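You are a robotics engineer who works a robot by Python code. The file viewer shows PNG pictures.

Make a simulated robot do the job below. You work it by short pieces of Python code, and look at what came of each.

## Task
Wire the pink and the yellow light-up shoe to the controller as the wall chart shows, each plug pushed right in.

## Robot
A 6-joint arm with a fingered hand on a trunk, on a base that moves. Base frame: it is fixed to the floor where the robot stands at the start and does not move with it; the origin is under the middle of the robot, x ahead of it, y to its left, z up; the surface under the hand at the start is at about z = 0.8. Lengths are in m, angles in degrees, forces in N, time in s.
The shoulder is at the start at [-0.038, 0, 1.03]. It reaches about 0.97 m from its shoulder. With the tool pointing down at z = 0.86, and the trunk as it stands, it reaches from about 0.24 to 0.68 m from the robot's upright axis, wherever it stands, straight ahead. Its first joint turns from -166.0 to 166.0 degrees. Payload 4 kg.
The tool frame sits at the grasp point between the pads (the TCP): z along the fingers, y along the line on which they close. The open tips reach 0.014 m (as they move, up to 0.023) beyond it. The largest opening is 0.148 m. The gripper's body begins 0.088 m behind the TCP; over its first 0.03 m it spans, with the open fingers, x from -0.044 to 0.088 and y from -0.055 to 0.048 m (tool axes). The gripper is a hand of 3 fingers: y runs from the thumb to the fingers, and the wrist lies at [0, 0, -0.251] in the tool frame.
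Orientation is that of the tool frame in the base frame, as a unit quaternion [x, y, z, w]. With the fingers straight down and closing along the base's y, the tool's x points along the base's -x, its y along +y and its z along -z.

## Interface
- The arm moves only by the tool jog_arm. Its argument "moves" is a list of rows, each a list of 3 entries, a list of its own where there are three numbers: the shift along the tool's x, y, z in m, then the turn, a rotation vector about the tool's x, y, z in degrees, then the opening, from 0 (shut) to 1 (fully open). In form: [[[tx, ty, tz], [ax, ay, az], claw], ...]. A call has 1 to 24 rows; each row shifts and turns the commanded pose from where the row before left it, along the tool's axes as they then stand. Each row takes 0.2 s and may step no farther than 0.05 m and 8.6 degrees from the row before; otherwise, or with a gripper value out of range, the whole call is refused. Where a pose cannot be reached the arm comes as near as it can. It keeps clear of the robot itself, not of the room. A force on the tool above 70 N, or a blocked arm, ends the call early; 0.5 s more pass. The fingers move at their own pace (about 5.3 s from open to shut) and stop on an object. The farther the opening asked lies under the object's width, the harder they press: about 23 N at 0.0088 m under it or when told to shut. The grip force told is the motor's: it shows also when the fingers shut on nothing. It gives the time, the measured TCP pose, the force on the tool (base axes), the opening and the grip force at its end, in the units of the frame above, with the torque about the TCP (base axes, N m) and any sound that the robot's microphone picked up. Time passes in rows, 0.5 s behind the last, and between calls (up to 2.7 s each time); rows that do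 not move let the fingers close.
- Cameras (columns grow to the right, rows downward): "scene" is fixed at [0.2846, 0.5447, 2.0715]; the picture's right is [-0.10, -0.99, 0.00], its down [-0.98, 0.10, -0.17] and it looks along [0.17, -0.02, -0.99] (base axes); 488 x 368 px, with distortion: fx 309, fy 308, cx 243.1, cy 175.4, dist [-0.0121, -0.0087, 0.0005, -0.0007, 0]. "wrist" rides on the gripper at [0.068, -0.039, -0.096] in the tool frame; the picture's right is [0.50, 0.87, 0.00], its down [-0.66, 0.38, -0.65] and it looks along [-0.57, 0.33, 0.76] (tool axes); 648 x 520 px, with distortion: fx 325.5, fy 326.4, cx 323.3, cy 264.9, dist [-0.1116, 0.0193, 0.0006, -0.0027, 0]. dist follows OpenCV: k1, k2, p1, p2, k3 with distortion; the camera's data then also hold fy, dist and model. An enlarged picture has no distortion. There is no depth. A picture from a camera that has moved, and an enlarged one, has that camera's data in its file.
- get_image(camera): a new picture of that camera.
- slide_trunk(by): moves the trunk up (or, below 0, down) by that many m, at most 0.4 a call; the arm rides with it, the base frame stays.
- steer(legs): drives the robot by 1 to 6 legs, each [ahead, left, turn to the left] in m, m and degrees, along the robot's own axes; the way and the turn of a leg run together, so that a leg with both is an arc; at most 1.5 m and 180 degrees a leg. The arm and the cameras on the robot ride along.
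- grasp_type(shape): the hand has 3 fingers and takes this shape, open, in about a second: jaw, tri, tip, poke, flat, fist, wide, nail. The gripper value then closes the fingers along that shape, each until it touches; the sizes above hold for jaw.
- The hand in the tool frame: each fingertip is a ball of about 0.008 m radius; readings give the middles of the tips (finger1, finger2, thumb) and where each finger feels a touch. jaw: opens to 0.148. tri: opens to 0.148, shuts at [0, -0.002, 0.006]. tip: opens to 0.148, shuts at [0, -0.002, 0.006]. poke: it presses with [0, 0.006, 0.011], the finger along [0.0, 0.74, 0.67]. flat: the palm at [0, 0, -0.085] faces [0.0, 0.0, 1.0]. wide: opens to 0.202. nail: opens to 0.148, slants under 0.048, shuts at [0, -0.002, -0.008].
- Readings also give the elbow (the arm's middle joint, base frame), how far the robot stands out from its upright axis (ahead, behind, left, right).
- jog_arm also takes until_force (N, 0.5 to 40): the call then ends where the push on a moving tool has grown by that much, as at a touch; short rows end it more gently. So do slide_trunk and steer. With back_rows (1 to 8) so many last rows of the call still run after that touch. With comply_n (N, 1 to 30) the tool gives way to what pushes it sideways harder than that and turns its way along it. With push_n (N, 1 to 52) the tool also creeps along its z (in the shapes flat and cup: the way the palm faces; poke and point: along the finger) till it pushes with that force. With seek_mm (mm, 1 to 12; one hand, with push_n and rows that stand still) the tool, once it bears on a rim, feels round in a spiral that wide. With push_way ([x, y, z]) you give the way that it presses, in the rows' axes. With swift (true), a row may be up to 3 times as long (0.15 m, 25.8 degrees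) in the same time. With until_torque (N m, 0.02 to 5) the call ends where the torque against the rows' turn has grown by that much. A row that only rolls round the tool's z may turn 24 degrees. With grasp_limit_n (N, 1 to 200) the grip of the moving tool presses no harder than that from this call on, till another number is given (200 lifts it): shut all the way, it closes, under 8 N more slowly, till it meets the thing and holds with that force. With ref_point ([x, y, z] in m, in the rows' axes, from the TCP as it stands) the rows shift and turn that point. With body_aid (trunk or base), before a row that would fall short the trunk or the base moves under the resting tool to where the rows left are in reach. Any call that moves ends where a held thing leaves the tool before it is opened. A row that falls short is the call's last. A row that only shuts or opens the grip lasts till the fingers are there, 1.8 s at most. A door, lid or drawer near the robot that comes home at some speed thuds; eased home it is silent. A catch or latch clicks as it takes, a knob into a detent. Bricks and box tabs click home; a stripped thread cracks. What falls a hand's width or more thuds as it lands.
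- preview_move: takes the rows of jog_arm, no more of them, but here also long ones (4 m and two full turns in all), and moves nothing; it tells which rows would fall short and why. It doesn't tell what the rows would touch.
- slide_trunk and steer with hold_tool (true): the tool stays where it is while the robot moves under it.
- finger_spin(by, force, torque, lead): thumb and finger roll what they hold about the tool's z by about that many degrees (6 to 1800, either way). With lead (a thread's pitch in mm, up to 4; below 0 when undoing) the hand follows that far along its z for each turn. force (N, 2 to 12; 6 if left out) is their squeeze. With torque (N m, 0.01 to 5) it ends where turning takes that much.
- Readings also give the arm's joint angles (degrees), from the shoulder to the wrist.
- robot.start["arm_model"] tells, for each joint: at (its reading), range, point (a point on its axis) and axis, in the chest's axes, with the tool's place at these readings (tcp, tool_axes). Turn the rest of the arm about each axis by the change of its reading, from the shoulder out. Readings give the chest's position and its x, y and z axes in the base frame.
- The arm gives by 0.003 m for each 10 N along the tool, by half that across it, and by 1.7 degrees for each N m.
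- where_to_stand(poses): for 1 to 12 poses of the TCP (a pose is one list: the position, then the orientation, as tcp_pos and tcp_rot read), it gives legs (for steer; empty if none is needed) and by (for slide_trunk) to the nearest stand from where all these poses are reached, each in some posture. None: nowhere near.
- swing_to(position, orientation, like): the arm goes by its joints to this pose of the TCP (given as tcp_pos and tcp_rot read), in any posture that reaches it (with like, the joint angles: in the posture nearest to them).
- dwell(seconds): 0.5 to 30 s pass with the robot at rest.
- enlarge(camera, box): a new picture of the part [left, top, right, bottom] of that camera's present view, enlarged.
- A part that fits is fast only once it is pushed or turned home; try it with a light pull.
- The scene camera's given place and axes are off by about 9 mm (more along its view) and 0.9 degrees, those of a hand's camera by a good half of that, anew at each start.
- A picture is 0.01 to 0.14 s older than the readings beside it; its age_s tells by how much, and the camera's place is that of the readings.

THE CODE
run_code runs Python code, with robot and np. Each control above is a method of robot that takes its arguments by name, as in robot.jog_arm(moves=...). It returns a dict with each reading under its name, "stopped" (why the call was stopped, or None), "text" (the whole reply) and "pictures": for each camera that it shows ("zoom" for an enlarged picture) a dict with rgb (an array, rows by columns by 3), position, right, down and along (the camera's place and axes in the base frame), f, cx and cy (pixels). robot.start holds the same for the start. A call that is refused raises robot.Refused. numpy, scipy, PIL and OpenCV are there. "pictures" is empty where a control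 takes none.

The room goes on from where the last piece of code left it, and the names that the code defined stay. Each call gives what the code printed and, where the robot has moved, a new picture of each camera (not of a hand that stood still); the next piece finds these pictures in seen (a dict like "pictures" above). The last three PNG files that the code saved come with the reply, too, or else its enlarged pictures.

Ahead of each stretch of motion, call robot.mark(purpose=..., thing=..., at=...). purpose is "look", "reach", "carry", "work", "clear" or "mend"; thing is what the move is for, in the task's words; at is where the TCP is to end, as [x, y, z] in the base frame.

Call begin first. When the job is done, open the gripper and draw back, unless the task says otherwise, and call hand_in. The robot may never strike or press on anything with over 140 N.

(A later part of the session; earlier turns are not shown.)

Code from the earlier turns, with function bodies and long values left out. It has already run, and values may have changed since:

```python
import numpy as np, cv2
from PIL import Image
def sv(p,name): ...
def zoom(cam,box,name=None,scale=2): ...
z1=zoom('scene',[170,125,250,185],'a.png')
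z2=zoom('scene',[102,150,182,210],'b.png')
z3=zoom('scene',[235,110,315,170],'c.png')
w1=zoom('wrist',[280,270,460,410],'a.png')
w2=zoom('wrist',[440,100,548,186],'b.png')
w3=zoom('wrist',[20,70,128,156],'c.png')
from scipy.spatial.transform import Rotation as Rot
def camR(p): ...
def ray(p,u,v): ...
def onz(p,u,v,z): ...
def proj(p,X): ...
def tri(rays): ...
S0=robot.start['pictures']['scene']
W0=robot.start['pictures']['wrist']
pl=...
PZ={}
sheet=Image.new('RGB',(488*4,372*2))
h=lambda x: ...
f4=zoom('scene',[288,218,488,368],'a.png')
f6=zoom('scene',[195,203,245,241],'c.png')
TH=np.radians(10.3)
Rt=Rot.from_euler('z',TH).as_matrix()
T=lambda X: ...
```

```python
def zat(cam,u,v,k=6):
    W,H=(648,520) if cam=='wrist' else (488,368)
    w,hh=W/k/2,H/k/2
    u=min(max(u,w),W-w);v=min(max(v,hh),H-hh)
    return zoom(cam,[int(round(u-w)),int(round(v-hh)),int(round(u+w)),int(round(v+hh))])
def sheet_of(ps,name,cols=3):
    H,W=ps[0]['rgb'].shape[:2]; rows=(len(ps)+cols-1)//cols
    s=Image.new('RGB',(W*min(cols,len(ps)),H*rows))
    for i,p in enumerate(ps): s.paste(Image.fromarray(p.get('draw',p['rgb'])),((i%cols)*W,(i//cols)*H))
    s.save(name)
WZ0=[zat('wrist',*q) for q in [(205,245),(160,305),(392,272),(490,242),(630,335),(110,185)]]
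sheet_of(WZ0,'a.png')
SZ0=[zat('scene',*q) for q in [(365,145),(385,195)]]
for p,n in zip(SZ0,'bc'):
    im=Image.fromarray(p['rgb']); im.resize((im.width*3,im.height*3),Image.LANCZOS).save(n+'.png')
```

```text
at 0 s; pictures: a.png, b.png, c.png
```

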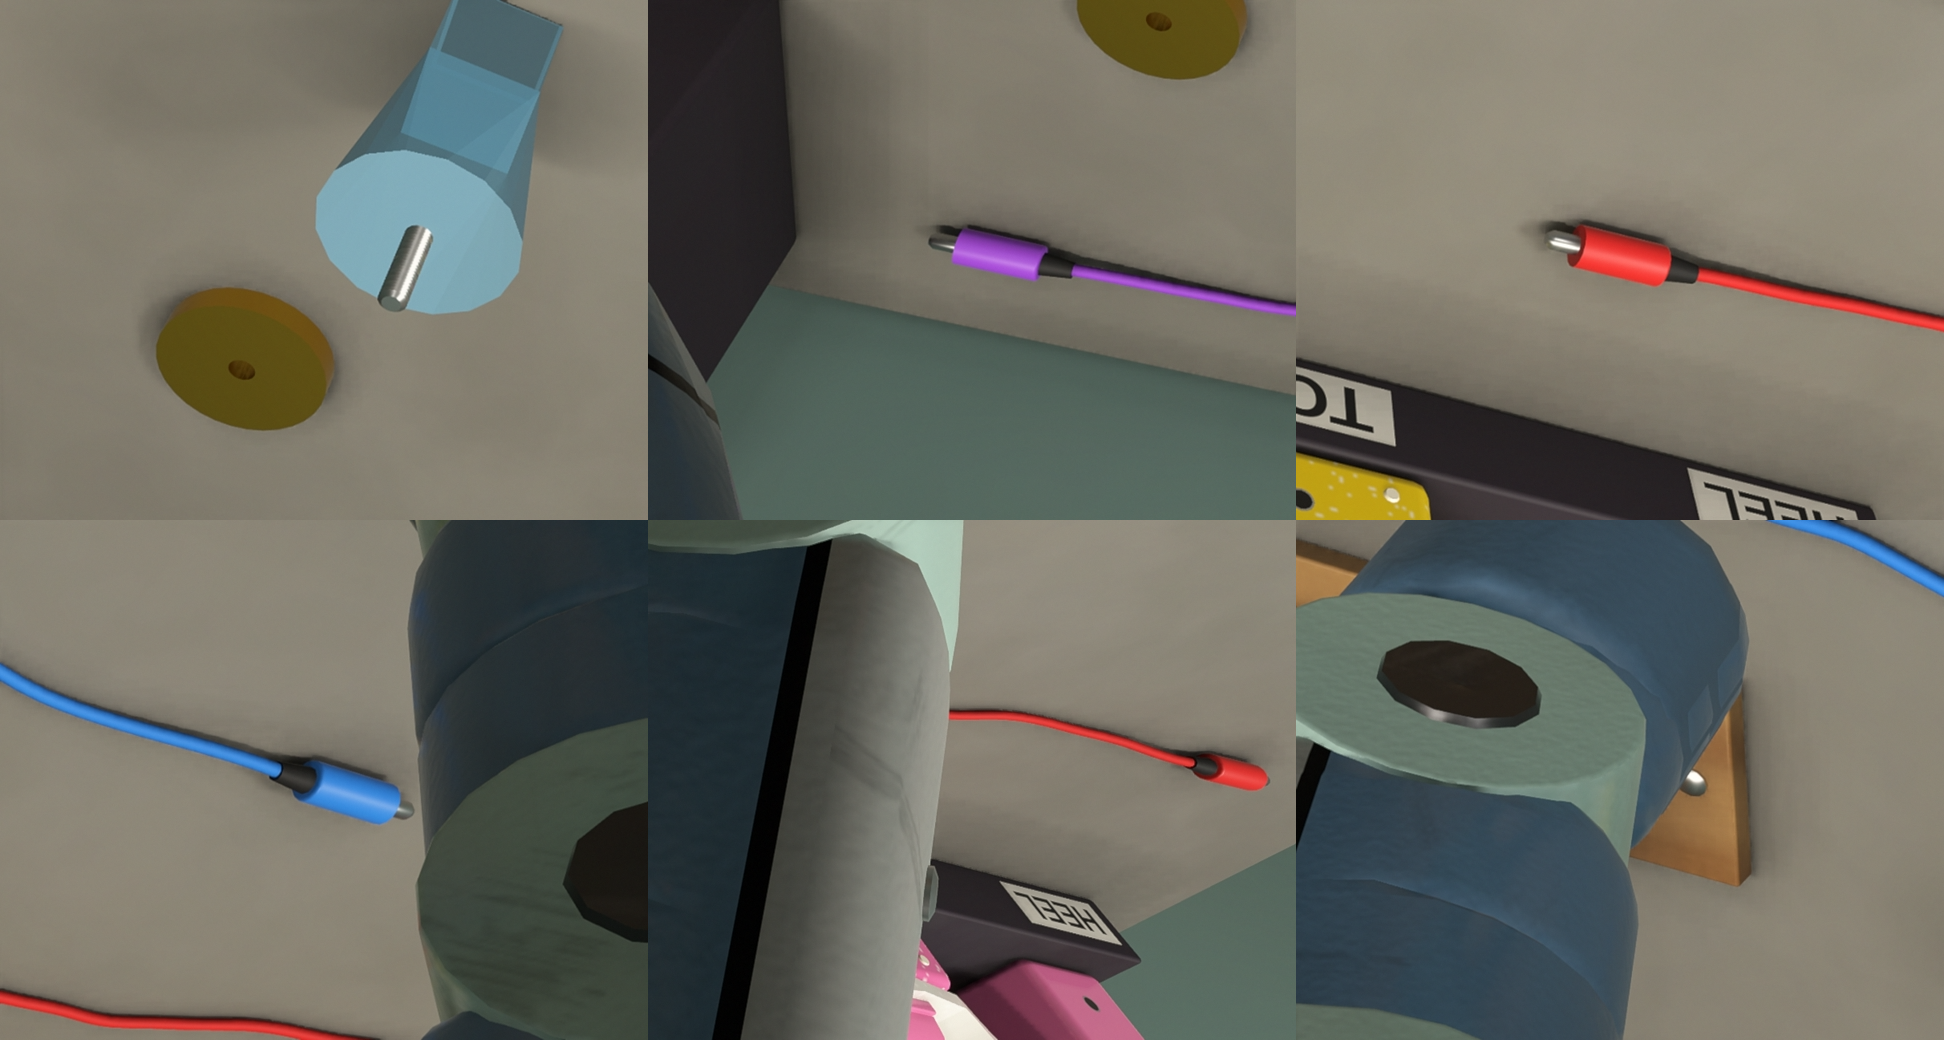

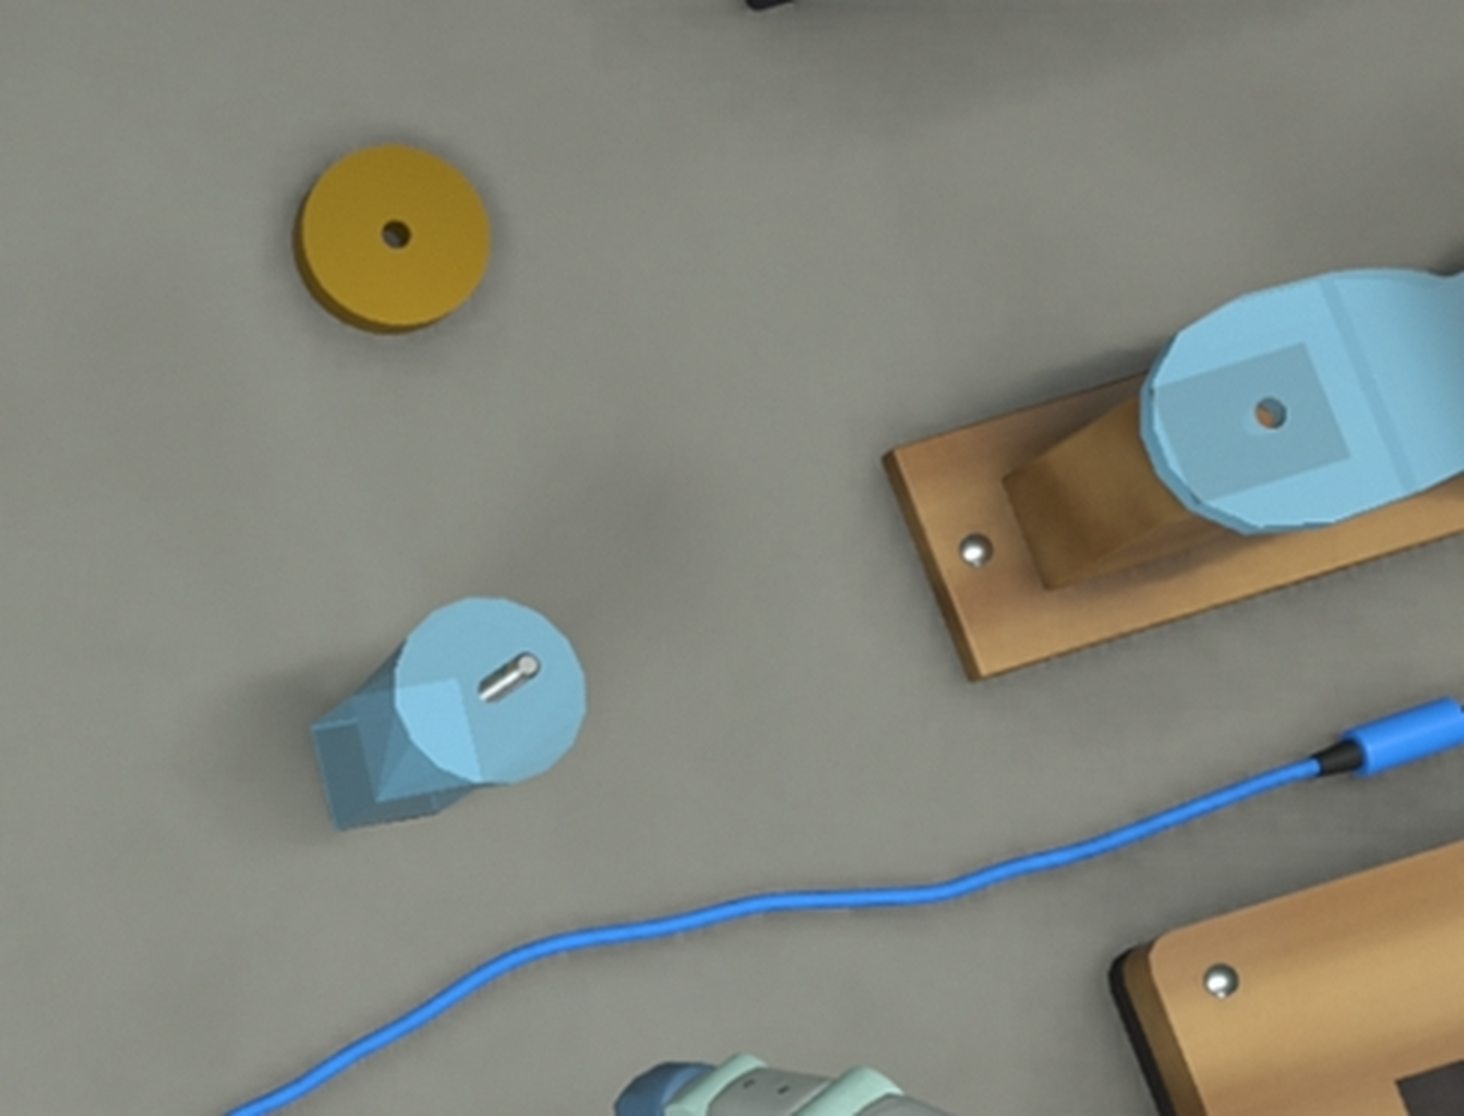

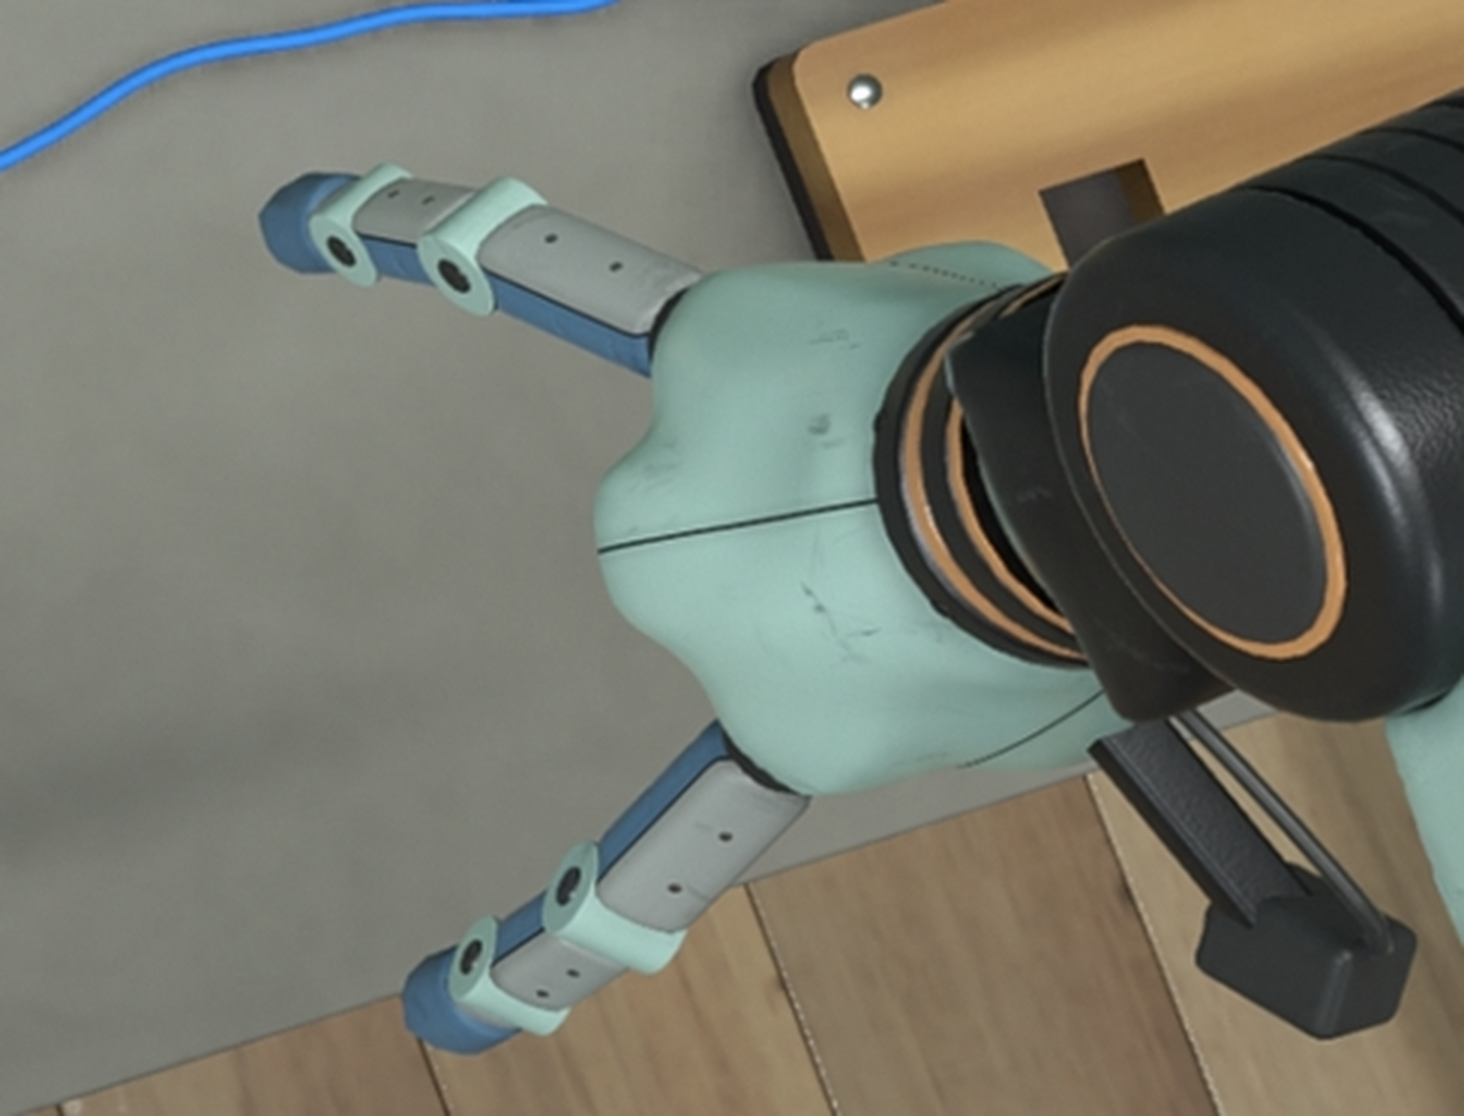

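```python
from scipy.optimize import least_squares
from scipy import ndimage as ndi
HUE={'red':(0,8),'blue':(107,7),'green':(68,12),'purp':(138,10)}
def cmask(p,col,smin=115):
    hsv=cv2.cvtColor(cv2.GaussianBlur(p['rgb'],(0,0),0.7),cv2.COLOR_RGB2HSV).astype(int)
    h0,dh=HUE[col]; d=np.abs((hsv[...,0]-h0+90)%180-90)
    return ((d<=dh)&(hsv[...,1]>smin)&(hsv[...,2]>35)).astype(np.uint8)
def body_contour(p,col,rpx,near=None):
    m=cmask(p,col); k=int(rpx*0.9)|1
    mo=cv2.morphologyEx(cv2.morphologyEx(m,cv2.MORPH_CLOSE,np.ones((3,3),np.uint8)),cv2.MORPH_OPEN,cv2.getStructuringElement(cv2.MORPH_ELLIPSE,(k,k)))
    lab,n=ndi.label(m)
    sc=ndi.sum(mo,lab,range(1,n+1))
    if near is not None:
        cs=np.array(ndi.center_of_mass(m,lab,range(1,n+1)))[:,::-1]
        sc=sc/(1+(np.linalg.norm(cs-near,axis=1)/(6*rpx))**2)
    mm=(lab==1+np.argmax(sc)).astype(np.uint8)
    c=max(cv2.findContours(mm,cv2.RETR_EXTERNAL,cv2.CHAIN_APPROX_NONE)[0],key=len)
    hull=cv2.convexHull(c)
    pts=np.array([q for q in c[:,0] if cv2.pointPolygonTest(hull,(float(q[0]),float(q[1])),True)<1.5],float)
    return pts
def projm(p,X):
    c=(np.asarray(X,float)-p['position'])@camR(p)
    return np.stack([p['f']*c[...,0]/c[...,2]+p['cx'],p.get('fy',p['f'])*c[...,1]/c[...,2]+p['cy']],-1)
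def circ(c,d,r,n=48):
    e1=np.cross(d,[0.1,0.2,1.]);e1/=np.linalg.norm(e1);e2=np.cross(d,e1);t=np.linspace(0,2*np.pi,n,endpoint=False)
    return c+r*(np.outer(np.cos(t),e1)+np.outer(np.sin(t),e2))
from scipy.spatial import ConvexHull
def hull_sd(P,pts):
    E=ConvexHull(P).equations
    return (pts@E[:,:2].T+E[:,2]).max(1)
def cyl_pts(c,d,L,r): return np.vstack([circ(c+d*L/2,d,r),circ(c-d*L/2,d,r)])
dirv=lambda yaw,pit=0:np.array([np.cos(yaw)*np.cos(pit),np.sin(yaw)*np.cos(pit),np.sin(pit)])
def fit_flat(p,col,yaw0,z=0.806):
    H,W=p['rgb'].shape[:2]
    rng=np.linalg.norm(onz(p,W/2,H/2,z)-p['position'])
    pts=body_contour(p,col,p['f']*0.0057/rng)
    c0=onz(p,*pts.mean(0),z)
    f=lambda x:hull_sd(projm(p,cyl_pts(np.array([x[0],x[1],z]),dirv(x[2]),x[3],x[4])),pts)+0.5
    s=least_squares(f,[c0[0],c0[1],yaw0,0.027,0.0057],loss='soft_l1',f_scale=0.7,x_scale=[1e-3,1e-3,.05,1e-3,1e-3])
    return np.array([s.x[0],s.x[1],z]),s.x[2],s.x[3],s.x[4],np.sqrt(np.mean(s.fun**2))
def ncoord(p,u,v):
    o,d=ray(p,u,v); c=camR(p).T@d; return c[:2]/c[2]
OBS=[];VIEWS={'S':(np.array(S0['position']),camR(S0)),'w0':(np.array(W0['position']),camR(W0))}
def addobs(view,name,p,u,v,sig=1.0): OBS.append((view,name,ncoord(p,u,v),sig/p['f']))
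yawS={}
for k,p in PZ.items():
    c,yaw,L,r_,e=fit_flat(p,k[:-1],TH+np.radians(92 if k[-1]=='L' else -88)); print('S',k,T(c),round(np.degrees(yaw-TH),1),round(L,4),round(r_,4),round(e,2))
    addobs('S',k,p,*projm(p,c));yawS[k]=yaw
for k,p in [('greenR',w2),('blueR',w3),('purpR',WZ0[1]),('redR',WZ0[2]),('blueL',WZ0[3]),('redL',WZ0[4])]:
    if k in('blueR','blueL'):
        p=dict(p); im=p['rgb'].copy(); im[im.max(2)<125]=0; p['rgb']=im
    c,yaw,L,r_,e=fit_flat(p,k[:-1],TH+np.radians(92 if k[-1]=='L' else -88)); print('W',k,T(c),round(np.degrees(yaw-TH),1),round(L,4),round(r_,4),round(e,2))
    addobs('w0',k,p,*projm(p,c))
```

```text
S redL [0.5262 0.8836 0.806 ] 93.5 0.0252 0.006 0.38
S redR [0.5635 0.2528 0.806 ] -86.6 0.0255 0.0059 0.35
S blueL [0.4539 0.3764 0.806 ] 92.3 0.0261 0.0059 0.48
S blueR [ 0.4782 -0.2465  0.806 ] -87.8 0.0251 0.0059 0.37
S greenL [0.2871 0.8705 0.806 ] 93.7 0.0251 0.0059 0.35
S greenR [0.3273 0.2402 0.806 ] -86.3 0.0254 0.0058 0.34
S purpL [0.7791 0.5298 0.806 ] 90.7 0.0261 0.0058 0.4
S purpR [ 0.7871 -0.0958  0.806 ] -89.2 0.025 0.0058 0.32
W greenR [0.3286 0.2167 0.806 ] -87.5 0.0258 0.0058 0.54
W blueR [ 0.4715 -0.2799  0.806 ] -88.9 0.0254 0.0056 0.45
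W purpR [ 0.7821 -0.1317  0.806 ] -90.0 0.0252 0.0058 0.49
W redR [0.5658 0.2243 0.806 ] -87.8 0.0258 0.0061 0.5
W blueL [0.4585 0.3529 0.806 ] 91.5 0.0239 0.0058 0.65
W redL [0.653  0.8846 0.806 ] 91.8 0.0518 0.0949 2.55
at 0 s; pictures: none, as the robot has not moved
```

```python
OBS=[o for o in OBS if not(o[0]=='w0' and o[1]=='redL')]
addobs('w0','redL',WZ0[4],1232-648,772-520,2)
t3=lambda x:(x-1)/3
for n,ps,us,vs,pw,uw,vw in [
 ('Ytoe',z3,h(738),h(427),w1,h(412),h(312)),('Yheel',z3,h(275),h(523),w1,h(981),h(488)),
 ('scrY1',z3,h(103),h(525),w1,h(1118),h(487)),('scrY2',z3,h(848),h(305),w1,h(116),h(207)),
 ('brown',SZ0[0],t3(396),t3(234),WZ0[0],242,369.5),('heelpin',SZ0[0],t3(527),t3(664),WZ0[0],392,301),
 ('scrJ',SZ0[0],t3(1220),t3(981),w3,h(990),h(402)),('Pheel',z2,h(260),h(522),WZ0[4],1091-648,1004-520)]:
    addobs('S',n,ps,us,vs);addobs('w0',n,pw,uw,vw)
addobs('S','tipf2',SZ0[1],t3(308),t3(223),3);addobs('S','tipf1',SZ0[1],t3(454),t3(1003),3)
def pose(r): return np.array(r['tcp_pos'],float),Rot.from_quat(r['tcp_rot']).as_matrix()
p0,R0=pose(robot.start)
KNOWN={'tipf1':p0+R0@np.array(robot.start['fingertips'][0]),'tipf2':p0+R0@np.array(robot.start['fingertips'][1])}
FLAT=set(pl.keys()); ZT_PRIOR=[0.8,0.005]
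CAL={}
def bundle(verbose=True,vsig=(0.0002,0.0006)):
    names=sorted({o[1] for o in OBS if sum(q[1]==o[1] for q in OBS)>1 or o[1] in FLAT or o[1] in KNOWN})
    obs=[o for o in OBS if o[1] in names]
    vs=[v for v in VIEWS if v!='S' and any(o[0]==v for o in obs)]
    X0=[]
    for n in names:
        if n in CAL.get('L',{}): X0.append(CAL['L'][n]);continue
        rs=[]
        for o in obs:
            if o[1]==n:
                c,R=VIEWS[o[0]];d=R@np.r_[o[2],1];rs.append((c,d/np.linalg.norm(d)))
        if n in KNOWN:X0.append(KNOWN[n])
        elif n in FLAT: c,d=rs[-1];X0.append(c+d*(0.806-c[2])/d[2])
        else:X0.append(tri(rs)[0])
    nv=len(vs); vi=np.array([nv if o[0]=='S' else vs.index(o[0]) for o in obs]); li=np.array([names.index(o[1]) for o in obs])
    NC=np.array([o[2] for o in obs]);SG=np.array([o[3] for o in obs])
    C0=np.array([VIEWS[v][0] for v in vs+['S']]);RR=np.array([VIEWS[v][1] for v in vs+['S']])
    def res(x):
        ds,dw,zt=x[:6],x[6:12],x[12];dv=x[13:13+6*nv].reshape(nv,6);X=x[13+6*nv:].reshape(-1,3)
        D=np.vstack([dw+dv,ds]); C=C0+np.einsum('nij,nj->ni',RR,D[:,:3]); R=RR@Rot.from_rotvec(D[:,3:]).as_matrix()
        c=np.einsum('nji,nj->ni',R[vi],X[li]-C[vi]); e=((c[:,:2]/c[:,2:]-NC)/SG[:,None]).ravel()
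        pr=[ds[:3]/np.array([.007,.007,.014]),ds[3:]/0.012,dw[:3]/0.004,dw[3:]/0.007,[(zt-ZT_PRIOR[0])/ZT_PRIOR[1]],(dv[:,:3]/vsig[0]).ravel(),(dv[:,3:]/vsig[1]).ravel()]
        for i,n in enumerate(names):
            if n in FLAT: pr.append([(X[i,2]-zt-0.006)/0.0002])
            if n in KNOWN: pr.append((X[i]-KNOWN[n])/0.0005)
        return np.concatenate([e]+pr)
    x0=np.r_[CAL.get('S',np.zeros(6)),CAL.get('W',np.zeros(6)),0.8,np.zeros(6*nv),np.ravel(X0)]
    s=least_squares(res,x0,x_scale=1e-3,loss='soft_l1',f_scale=2.0,max_nfev=60)
    sd=np.sqrt(np.diag(np.linalg.inv(s.jac.T@s.jac)))
    CAL.update(S=s.x[:6],W=s.x[6:12],zt=s.x[12],L=dict(zip(names,s.x[13+6*nv:].reshape(-1,3))),SD=dict(zip(names,sd[13+6*nv:].reshape(-1,3))),dv=dict(zip(vs,s.x[13:13+6*nv].reshape(nv,6))))
    e=s.fun[:2*len(obs)].reshape(-1,2)
    print('rms',np.sqrt((e**2).mean()).round(2),'bad',[(o[0],o[1],ee.round(1)) for o,ee in zip(obs,e) if abs(ee).max()>3])
    print('S',s.x[:6],'W',s.x[6:12],'+-',sd[6:12],'zt',round(s.x[12],4),round(sd[12],4))
    if verbose:
        for n in names: print(n,T(CAL['L'][n]),CAL['SD'][n])
def fix(p,view=None):
    q=dict(p); d=CAL['S'] if p['position'][2]>2 else CAL['W']+(CAL['dv'].get(view,0) if view else 0)
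    R=camR(p); q['position']=np.array(p['position'])+R@d[:3]; R=R@Rot.from_rotvec(d[3:]).as_matrix()
    q['right'],q['down'],q['along']=R.T; return q
bundle()
AM=robot.start['arm_model'];JI=[0,1,3,4,5,6]
def fk(q,chest,links=False):
    R=np.eye(3);t=np.zeros(3);P=[]
    for j,qq in zip(JI,q):
        pt=np.array(AM['point'][j]);P.append(R@pt+t)
        ax=np.array(AM['axis'][j]);Rj=Rot.from_rotvec(ax/np.linalg.norm(ax)*np.radians(qq-AM['at'][j])).as_matrix()
        t=t+R@(pt-Rj@pt);R=R@Rj
    cp,cR=chest
    if links: return [cp+cR@x for x in P]
    return cp+cR@(R@np.array(AM['tcp'])+t),cR@R@np.array(AM['tool_axes']).T
chest_of=lambda r:(np.array(r['chest position']),np.array(r['chest axes']).T)
qof=lambda r:np.array(r['joint angles'])[JI]
print(fk(qof(robot.start),chest_of(robot.start)))
LIM=np.array(AM['range'])[JI]
def ik(p,R,q0,chest):
    def f(q):
        a,b=fk(q,chest);return np.r_[(a-p)*1000,Rot.from_matrix(b.T@R).as_rotvec()*200,(q-q0)*0.002]
    s=least_squares(f,q0);return s.x,np.abs(s.fun[:6]).max()
def toolR(yaw,th,roll=0):
    # plug points along yaw (base frame, rad); tool z leans th deg toward the plug's tip; thumb on top
    d=dirv(yaw);t=np.radians(th);z=np.sin(t)*d+np.cos(t)*np.array([0,0,-1.]);y=-np.cos(t)*d+np.sin(t)*np.array([0,0,-1.])
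    return Rot.from_rotvec(d*np.radians(roll)).as_matrix()@np.stack([np.cross(y,z),y,z],1)
B=lambda a,b,z:Rt@np.array([a,b,z])
P7=lambda p,R:[float(x) for x in p]+[float(x) for x in Rot.from_matrix(R).as_quat()]
print(robot.where_to_stand(poses=[P7(B(0.783,-0.11,0.818),toolR(TH-np.pi/2,45))])['text'])
ps=[P7(B(0.60,b,0.857),toolR(TH,45)) for b in (0.89,0.73,0.59,0.45,0.32,0.16)]+[P7(B(0.526,0.86,0.818),toolR(TH+np.pi/2,45)),P7(B(0.56,0.23,0.818),toolR(TH-np.pi/2,45)),P7(B(0.455,0.35,0.818),toolR(TH+np.pi/2,45)),P7(B(0.327,0.22,0.818),toolR(TH-np.pi/2,45))]
print(robot.where_to_stand(poses=ps)['text'])
```

```text
rms 1.33 bad [('S', 'scrY1', array([-0.8, 10.2]))]
S [0.0011 0.     0.0003 0.0053 0.0193 0.0082] W [ 0.0035 -0.0043 -0.002  -0.0054 -0.0014 -0.009 ] +- [0.002  0.0027 0.0023 0.0022 0.0041 0.0046] zt 0.8008 0.004
Pheel [0.6451 0.8737 0.8549] [0.0055 0.0076 0.004 ]
Yheel [0.6486 0.318  0.8546] [0.0032 0.0036 0.0039]
Ytoe [0.636  0.159  0.8545] [0.0029 0.0029 0.0039]
blueL [0.4526 0.3514 0.8069] [0.0025 0.0032 0.004 ]
blueR [ 0.4709 -0.2794  0.8068] [0.0029 0.0036 0.004 ]
brown [ 0.6584 -0.0886  0.8084] [0.0034 0.003  0.0042]
greenL [0.2918 0.8448 0.8068] [0.0051 0.0068 0.004 ]
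greenR [0.3243 0.2155 0.8068] [0.0018 0.0023 0.004 ]
heelpin [ 0.5357 -0.0405  0.9002] [0.0024 0.0025 0.0037]
purpL [0.7789 0.5009 0.8068] [0.0047 0.0052 0.004 ]
purpR [ 0.7835 -0.1295  0.8068] [0.0043 0.0037 0.004 ]
redL [0.5295 0.855  0.8068] [0.0052 0.0072 0.004 ]
redR [0.5613 0.2255 0.8068] [0.0026 0.0028 0.004 ]
scrJ [ 0.4272 -0.2062  0.8221] [0.0026 0.0032 0.0044]
scrY1 [0.663  0.3737 0.8309] [0.0036 0.004  0.0041]
scrY2 [0.6765 0.0957 0.8067] [0.0033 0.003  0.0042]
tipf1 [0.2823 0.0773 1.0953] [0.0005 0.0005 0.0005]
tipf2 [0.4223 0.0524 1.0951] [0.0005 0.0005 0.0005]
(array([0.3346, 0.0851, 1.1016]), array([[-1.    ,  0.0001, -0.    ],
       [ 0.    ,  1.    ,  0.0008],
       [ 0.    ,  0.0008, -0.9999]]))
legs: [[0.225, 0.075, 0.0]]
by: -0.1
legs: [[0.0, 0.45, 0.0]]
by: -0.1
at 0 s; pictures: scene, wrist
```

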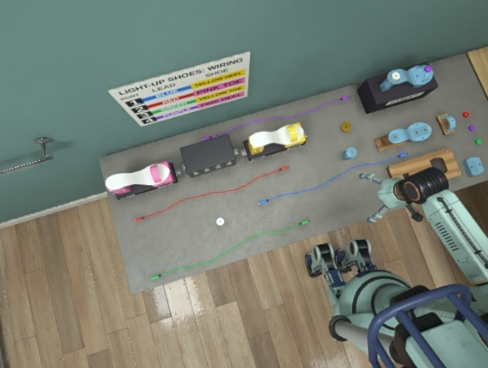

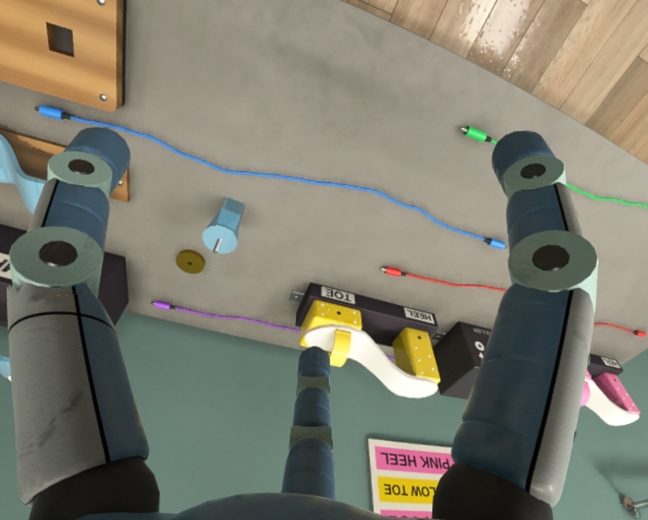

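```python
OBS=[o for o in OBS if o[1]!='scrY1']
addobs('S','scrC2',z1,h(800),h(330));addobs('w0','scrC2',w1,h(1118),h(487))
bundle()
print('heel top corner',[T(x) if i==0 else x for i,x in enumerate(tri([ray(fix(z3),h(213),h(470)),ray(fix(w1),h(1135),h(800))]))])
print('sole heel end',[T(x) if i==0 else x for i,x in enumerate(tri([ray(fix(z3),h(178),h(383)),ray(fix(w1),h(1123),h(853))]))])
print('sole toe end',[T(x) if i==0 else x for i,x in enumerate(tri([ray(fix(z3),h(838),h(268)),ray(fix(w1),h(178),h(487))]))])
print('strap corner',[T(x) if i==0 else x for i,x in enumerate(tri([ray(fix(z3),h(683),h(400)),ray(fix(w1),h(499),h(460))]))])
print('sole front edge at heel',T(onz(fix(z3),h(285),h(457),0.955)),'toe',T(onz(fix(z3),h(690),h(421),0.877)))
print('pink sole front edge at heel',T(onz(fix(z2),h(160),h(490),0.955)),'toe',T(onz(fix(z2),h(690),h(423),0.877)))
def onplane(p,u,v,n,X):
    o,d=ray(p,u,v);return o+d*((X-o)@n)/(d@n)
Wf=fix(W0)
for ang,sg,pix in [(30,-1,[(533,171),(549,259)]),(-90,1,[(81,166),(59,254)])]:
    e=dirv(np.radians(ang));n=dirv(np.radians(ang+90))*sg
    for q in pix:
        X=R0.T@(onplane(Wf,*q,R0@n,p0+R0@n*0.009)-p0);print(ang,X@e,X[2])
print('ctrl bottom',T(onz(fix(z1),h(258),h(652),0.8)),T(onz(fix(z1),h(808),h(488),0.8)))
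for z in (0.89,0.9):
    print(z,[T(onz(fix(z1),h(u),h(v),z))[:2] for u,v in [(212,600),(806,422),(713,115),(122,288)]])
print([T(onz(fix(z1),h(u),h(v),0.85))[:2] for u,v in [(321,603),(456,563),(589,523),(722,483)]])
print('white disc',T(onz(fix(f6),h(494),h(362),0.808)),T(onz(fix(f6),h(565),h(362),0.808)))
print('wall',T(onz(fix(WZ0[1]),780-648,287,0.8)),T(onz(fix(WZ0[1]),1290-648,393,0.8)),'box',T(onz(fix(WZ0[1]),797-648,237,0.8)))
print('edge',[T(onz(fix(S0),*q,0.8)) for q in [(98.5,157),(128.5,293),(300,241),(350,88)]])
for z in (0.3,0.4,0.5): print('knee',z,onz(fix(f4),h(165),h(125),z),onz(fix(f4),h(340),h(107),z))
print('feet',onz(fix(f4),h(100),h(170),0.03),onz(fix(f4),h(250),h(152),0.03))
for z in (0.6,0.7,0.8): print('pelvis',z,onz(fix(f4),h(420),h(250),z))
```

```text
rms 0.26 bad []
S [ 0.0025 -0.0005 -0.0013  0.0049  0.0175  0.0085] W [ 0.0039 -0.0043 -0.0019 -0.0059 -0.0011 -0.009 ] +- [0.002  0.0027 0.0023 0.0022 0.0041 0.0046] zt 0.8007 0.004
Pheel [0.6455 0.8754 0.8549] [0.0055 0.0076 0.004 ]
Yheel [0.6488 0.3188 0.8546] [0.0033 0.0036 0.0039]
Ytoe [0.6362 0.1597 0.8545] [0.0029 0.0029 0.0039]
blueL [0.4527 0.3522 0.8068] [0.0025 0.0032 0.004 ]
blueR [ 0.471  -0.2787  0.8067] [0.0029 0.0036 0.004 ]
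brown [ 0.6587 -0.088   0.8082] [0.0034 0.003  0.0042]
greenL [0.2917 0.8464 0.8067] [0.0051 0.0068 0.004 ]
greenR [0.3243 0.2162 0.8067] [0.0018 0.0023 0.004 ]
heelpin [ 0.5358 -0.0399  0.9001] [0.0024 0.0025 0.0037]
purpL [0.7796 0.5019 0.8067] [0.0047 0.0052 0.004 ]
purpR [ 0.7838 -0.1289  0.8067] [0.0044 0.0037 0.004 ]
redL [0.5299 0.8567 0.8067] [0.0052 0.0072 0.004 ]
redR [0.5615 0.2262 0.8067] [0.0026 0.0028 0.004 ]
scrC2 [0.689  0.4004 0.806 ] [0.0038 0.0042 0.0042]
scrJ [ 0.4273 -0.2056  0.822 ] [0.0026 0.0032 0.0045]
scrY2 [0.6768 0.0964 0.8066] [0.0033 0.003  0.0042]
tipf1 [0.2823 0.0773 1.0953] [0.0005 0.0005 0.0005]
tipf2 [0.4223 0.0524 1.0951] [0.0005 0.0005 0.0005]
heel top corner [array([0.6534, 0.3427, 0.9317]), [0.0001, 0.0001]]
sole heel end [array([0.6782, 0.3491, 0.9341]), [0.0058, 0.0058]]
sole toe end [array([0.6719, 0.1181, 0.8887]), [0.0025, 0.0025]]
strap corner [array([0.6431, 0.1826, 0.8856]), [0.0001, 0.0001]]
sole front edge at heel [0.6453 0.3232 0.955 ] toe [0.6376 0.1805 0.877 ]
pink sole front edge at heel [0.6411 0.8694 0.955 ] toe [0.6321 0.73   0.877 ]
30 0.07723715342731508 -0.013214748079506657
30 0.06566173895353498 -0.04471177503245725
-90 0.07906056515804828 -0.014356508643183314
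-90 0.06669381384731385 -0.04523152648902735
ctrl bottom [0.6351 0.6098 0.8   ] [0.636  0.4134 0.8   ]
0.89 [array([0.6372, 0.6104]), array([0.6387, 0.4127]), array([0.7457, 0.4124]), array([0.7444, 0.6115])]
0.9 [array([0.635 , 0.6093]), array([0.6365, 0.4133]), array([0.7426, 0.413 ]), array([0.7413, 0.6104])]
[array([0.6348, 0.5807]), array([0.635 , 0.5346]), array([0.6353, 0.4889]), array([0.6357, 0.4429])]
white disc [0.4264 0.5432 0.808 ] [0.4221 0.5291 0.808 ]
wall [ 0.8366 -0.2013  0.8   ] [ 0.835  -0.0298  0.8   ] box [ 0.8072 -0.1948  0.8   ]
edge [array([0.833 , 0.9585, 0.8   ]), array([0.2634, 0.9642, 0.8   ]), array([0.2578, 0.2569, 0.8   ]), array([ 0.8246, -0.1704,  0.8   ])]
knee 0.3 [0.1517 0.0776 0.3   ] [ 0.1484 -0.1341  0.3   ]
knee 0.4 [0.1592 0.1038 0.4   ] [ 0.1561 -0.096   0.4   ]
knee 0.5 [0.1667 0.13   0.5   ] [ 0.1638 -0.0578  0.5   ]
feet [0.0825 0.1047 0.03  ] [ 0.0824 -0.1034  0.03  ]
pelvis 0.6 [ 0.0275 -0.0733  0.6   ]
pelvis 0.7 [ 0.045  -0.0315  0.7   ]
pelvis 0.8 [0.0624 0.0103 0.8   ]
at 0 s; pictures: none, as the robot has not moved
```

```python
def gripR(yaw,th,top='f1',roll=0):
    R=toolR(yaw,th,roll)
    return R if top=='thumb' else R@Rot.from_euler('z',-120,degrees=True).as_matrix()
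Rtest=gripR(0,50); print('f1 dir',Rtest@dirv(np.radians(30)),'cam',Rtest@np.array([0.068,-0.039,-0.096]))
c0=chest_of(robot.start)
def chest_at(a,b,dz): return B(a,b,0)+Rt@(c0[0]+[0,0,dz]),Rt@c0[1]
socks={'Pheel':(0.6455,0.875),'Ptoe':(0.632,0.716),'p1':(0.635,0.581),'p2':(0.635,0.535),'p3':(0.635,0.489),'p4':(0.635,0.443),'Yheel':(0.649,0.319),'Ytoe':(0.636,0.16)}
for a_r,b_r,dz in [(0.03,0.52,0),(0.03,0.52,0.1)]:
    ch=chest_at(a_r,b_r,dz);print(a_r,b_r,dz)
    for k,(a,b) in socks.items():
        q,e=ik(B(a-0.02,b,0.865),gripR(TH,50),np.array([0,40,100,0,-30,60.]),ch);print('  ',k,q.round(0),round(e,1))
    for k in ['redL','redR','blueL','greenL','greenR','blueR']:
        c=CAL['L'][k] if k!='blueR' else B(0.46,0.03,0.806)
        s=1 if k[-1]=='L' else -1
        q,e=ik(c+[0,0,0.012],gripR(TH+s*np.pi/2,50),np.array([0,40,100,-80*s,-50,60.]),ch);print('  ',k,q.round(0),round(e,1))
```

```text
f1 dir [ 0.6428 -0.      0.766 ] cam [-0.0482  0.0678  0.0919]
0.03 0.52 0
   Pheel [-39.  40.  89.  86. -34.  -3.] 0.0
   Ptoe [-25.  28. 111.  53. -27.  23.] 0.0
   p1 [ -8.  24. 118.  18. -24.  48.] 0.0
   p2 [ -2.  24. 119.   5. -23.  57.] 0.0
   p3 [  4.  24. 119.  -9. -24.  66.] 0.0
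   p4 [ 10.  25. 118. -22. -24.  75.] 0.0
   Yheel [ 25.  30. 107. -55. -26. 100.] 0.0
   Ytoe [ 40.  39.  90. -85. -34. 122.] 0.0
   redL [ -15.   42.   91. -110.  -49.  110.] 0.0
   redR [ 10.  44.  85. 114. -54.   8.] 0.0
   blueL [  38.   47.   84. -137.  -83.   88.] 0.0
   greenL [-24.  25. 137. -72. -43.  68.] 0.0
   greenR [ 18.  26. 134.  81. -44.  47.] 0.0
   blueR [ 32.  43.  91.  99. -36.   8.] 0.0
0.03 0.52 0.1
   Pheel [-38.  51.  87.  72. -34.  12.] 0.0
   Ptoe [-24.  41. 108.  39. -35.  39.] 0.0
   p1 [ -8.  38. 116.  12. -35.  54.] 0.0
   p2 [ -2.  38. 116.   3. -35.  59.] 0.0
   p3 [  4.  38. 116.  -6. -35.  63.] 0.0
   p4 [ 10.  38. 115. -15. -35.  68.] 0.0
   Yheel [ 24.  43. 105. -41. -33.  84.] 0.0
   Ytoe [ 39.  50.  88. -72. -35. 107.] 0.0
   redL [ -15.   54.   86. -103.  -47.  100.] 0.0
   redR [ 10.  56.  81. 109. -51.  16.] 0.0
   blueL [  37.   58.   79. -135.  -77.   84.] 0.0
   greenL [-23.  43. 132. -62. -48.  52.] 0.0
   greenR [ 17.  43. 128.  71. -47.  63.] 0.0
   blueR [ 31.  55.  87.  90. -36.  21.] 0.0
at 0 s; pictures: none, as the robot has not moved
```

```python
robot.mark(purpose='reach',thing='red lead, left plug',at=[float(x) for x in B(0.53,0.85,0.82)])
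r=robot.steer(legs=[[-0.017,0.522,10.3]]);print(r['text']);last=r
```

```text
clock: 5.1
tcp_pos: [0.2554, 0.6575, 1.1016]
tcp_rot: [-0.083, 0.997, 0.0, 0.0]
force: [0.6, 0.2, 0.1]
wrist_torque: [0.02, -0.03, 0.01]
grip_width: 0.148
finger_force: 0.1
shape: jaw
fingertips: [[0.0711, 0.0409, 0.0062], [-0.0711, 0.0415, 0.0062], [0.0003, -0.0821, 0.0059]]
joint angles: [-15.5, -10.2, 0.0, 104.9, -3.0, 75.0, -74.0]
elbow: [-0.0532, 0.5087, 1.4023]
trunk travel left (down, up): [-0.181, 0.136]
robot x, y, heading: [-0.062, 0.5146, 9.8]
stands out: [0.418, 0.312, 0.339, 0.26]
chest position: [-0.1285, 0.5055, 1.0363]
chest axes: [[0.9688, 0.164, -0.1857], [-0.1668, 0.986, 0.0002], [0.1832, 0.0308, 0.9826]]
at 5 s; pictures: scene, wrist
```

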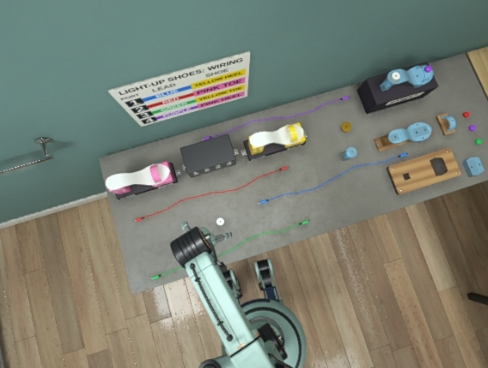

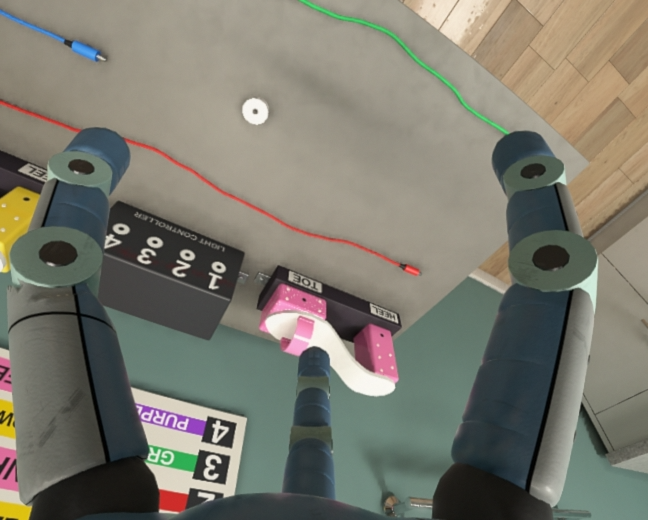

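```python
for n,(u,v) in zip(['p1','p2','p3','p4'],[(321,603),(456,563),(589,523),(722,483)]): addobs('S',n,z1,h(u),h(v))
addobs('S','Ptoe',z2,h(748),h(420));addobs('S','white',f6,h(494),h(362))
GUESS={k:B(a,b,0.8547 if k[0]!='p' else 0.85) for k,(a,b) in socks.items()};GUESS['white']=B(0.4264,0.5432,0.808)
LM=lambda n:CAL['L'].get(n,GUESS.get(n))
def wimg(): return robot.get_image(camera='wrist')['pictures']['wrist']
def newview(name):
    w=wimg();VIEWS[name]=(np.array(w['position']),camR(w));return w
def zX(w,X,k=6,cam='wrist'):
    wf=fix(w)
    if (X-wf['position'])@wf['along']<0.6*np.linalg.norm(X-wf['position']): return None
    u,v=proj(wf,X)
    if not(4<u<644 and 4<v<516): return None
    return zat(cam,u,v,k)
def find_hole(p,X,rad=0.0033,tol=0.008):
    pf=fix(p);uv=projm(pf,X);s=p['f']/((X-pf['position'])@pf['along'])
    g=cv2.GaussianBlur(p['rgb'].max(2).astype(np.float32),(0,0),0.8);best=None
    for thr in (90,75,110,60,130,45):
        lab,n=ndi.label(g<thr)
        for i,sl in enumerate(ndi.find_objects(lab)):
            m=(lab[sl]==i+1);A=m.sum()
            if not(0.3*np.pi*(rad*s)**2<A<1.8*np.pi*(rad*s)**2):continue
            yy,xx=np.nonzero(ndi.binary_fill_holes(m));c=np.array([xx.mean()+sl[1].start,yy.mean()+sl[0].start])
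            ev=np.linalg.eigvalsh(np.cov(xx,yy));fill=len(xx)/(4*np.pi*np.sqrt(ev.prod()))
            d=np.linalg.norm(c-uv)/s
            if d<tol and fill>0.985 and (best is None or d<best[1]):best=(c,d,2*np.sqrt(ev)/s)
        if best:return best
    return None
def survey(view,names,show='a.png',tol=0.008):
    w=newview(view);ps=[];out={}
    for n in names:
        p=zX(w,LM(n))
        if p is None: continue
        out[n]=p;im=p['rgb'].copy()
        if n in pl:
            q=dict(p)
            if n[:4]=='blue': i2=p['rgb'].copy();i2[i2.max(2)<125]=0;q['rgb']=i2
            try:
                c,yaw,L,r_,e=fit_flat(fix(q),n[:-1],yawS[n],CAL['zt']+0.006);print(n,T(c),round(np.degrees(yaw-TH),1),round(L,4),round(r_,4),round(e,2))
                if abs(L-0.026)<0.002 and abs(r_-0.006)<0.0006:
                    uv=projm(fix(p),c);addobs(view,n,p,*uv,2);cv2.drawMarker(im,tuple(int(round(x)) for x in uv),(255,255,0),0,15,1)
            except Exception as ex: print(n,'fail',ex)
        else:
            b=find_hole(p,LM(n),tol=tol)
            if b: addobs(view,n,p,*b[0]);cv2.drawMarker(im,tuple(int(round(x)) for x in b[0]),(0,255,0),0,15,1);print(n,'off mm',round(b[1]*1000,1),'axes',b[2])
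            else: print(n,'not found')
        cv2.putText(im,n,(10,30),0,1,(255,255,0),2);p['draw']=im;ps.append(p)
    if show and ps: sheet_of(ps,show)
    return w,out
W1,Z1=survey('w1',['p1','p2','p3','p4','Ptoe','Pheel','Yheel','white','redL','blueL'],tol=0.012)
```

```text
p1 off mm 3.0 axes [0.0023 0.0034]
p2 off mm 3.1 axes [0.0023 0.0036]
p3 off mm 3.2 axes [0.0022 0.0037]
p4 off mm 3.4 axes [0.0022 0.0039]
Ptoe off mm 2.6 axes [0.0021 0.0032]
Pheel off mm 1.8 axes [0.0019 0.0034]
Yheel off mm 3.8 axes [0.0021 0.0047]
white off mm 3.8 axes [0.0022 0.0033]
redL [0.53   0.858  0.8067] 92.6 0.0251 0.0061 0.4
blueL [0.4529 0.3557 0.8067] 91.7 0.0254 0.0059 0.46
at 5 s; pictures: none, as the robot has not moved
```

```python
bundle()
PINCH=np.array([-0.008*np.cos(np.radians(30)),-0.004,0.006])   # midpoint of thumb and finger2 when on the plug
def tcp_for(P,R): return P-R@PINCH
def rows_between(pa,Ra,pb,Rb,ga,gb,n=None,dmax=0.045,amax=8.0):
    rv=Rot.from_matrix(Ra.T@Rb).as_rotvec()
    n=max(n or 1,int(np.ceil(np.linalg.norm(pb-pa)/dmax)),int(np.ceil(np.degrees(np.linalg.norm(rv))/amax)))
    return [(pa+(pb-pa)*(i+1)/n,Ra@Rot.from_rotvec(rv*(i+1)/n).as_matrix(),ga+(gb-ga)*(i+1)/n) for i in range(n)]
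def to_rows(p,R,path):
    rows=[]
    for pn,Rn,g in path:
        rows.append([[float(x) for x in R.T@(pn-p)],[float(x) for x in Rot.from_matrix(R.T@Rn).as_rotvec(degrees=True)],float(g)]);p,R=pn,Rn
    return rows
Rg=gripR(TH+np.radians(92.6),50);Pg=CAL['L']['redL']
pre=tcp_for(Pg+B(-0.02,-0.05,0.14),Rg)
q,e=ik(pre,Rg,np.array([0,40,100,-100,-50,100.]),chest_of(last));print(q,e,pre)
```

```text
rms 0.31 bad []
S [-0.0017 -0.0003 -0.0048  0.0058  0.0199  0.0091] W [ 0.0031 -0.0044 -0.0029 -0.005  -0.002  -0.0085] +- [0.0018 0.0027 0.0022 0.0018 0.0013 0.0011] zt 0.7987 0.0031
Pheel [0.6475 0.8779 0.8527] [0.0019 0.0023 0.0032]
Ptoe [0.6342 0.7183 0.8528] [0.0019 0.0022 0.0033]
Yheel [0.6504 0.3187 0.8531] [0.0017 0.002  0.0032]
Ytoe [0.6378 0.1589 0.8527] [0.0017 0.002  0.0033]
blueL [0.4535 0.3527 0.8048] [0.0016 0.0019 0.0031]
blueR [ 0.4714 -0.2821  0.8047] [0.0016 0.002  0.0031]
brown [ 0.6602 -0.0902  0.8064] [0.002  0.002  0.0033]
greenL [0.2924 0.8489 0.8047] [0.0018 0.0021 0.0031]
greenR [0.3243 0.2161 0.8047] [0.0015 0.0018 0.0031]
heelpin [ 0.5367 -0.0416  0.8988] [0.0016 0.0019 0.0033]
p1 [0.6357 0.5816 0.8523] [0.0019 0.002  0.0033]
p2 [0.6358 0.5355 0.8526] [0.0019 0.002  0.0033]
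p3 [0.636  0.4895 0.8524] [0.0019 0.002  0.0033]
p4 [0.6363 0.4435 0.8525] [0.0019 0.002  0.0033]
purpL [0.7819 0.5026 0.8047] [0.002  0.0021 0.0031]
purpR [ 0.7861 -0.1316  0.8047] [0.002  0.0021 0.0031]
redL [0.5314 0.8589 0.8047] [0.0018 0.0022 0.0031]
redR [0.5627 0.2259 0.8047] [0.0017 0.0019 0.0031]
scrC2 [0.691  0.4008 0.8039] [0.0019 0.0021 0.0033]
scrJ [ 0.4275 -0.2084  0.8203] [0.0018 0.0021 0.0037]
scrY2 [0.6785 0.0952 0.8047] [0.0019 0.002  0.0033]
tipf1 [0.2823 0.0773 1.0953] [0.0005 0.0005 0.0005]
tipf2 [0.4223 0.0524 1.0951] [0.0005 0.0005 0.0005]
white [0.4274 0.545  0.8058] [0.0017 0.0019 0.0036]
[ -11.7436   25.1698   95.1426 -120.7475  -58.5474  120.9253] 6.89238620688716e-05 [0.3584 0.8878 0.9546]
at 5 s; pictures: none, as the robot has not moved
```

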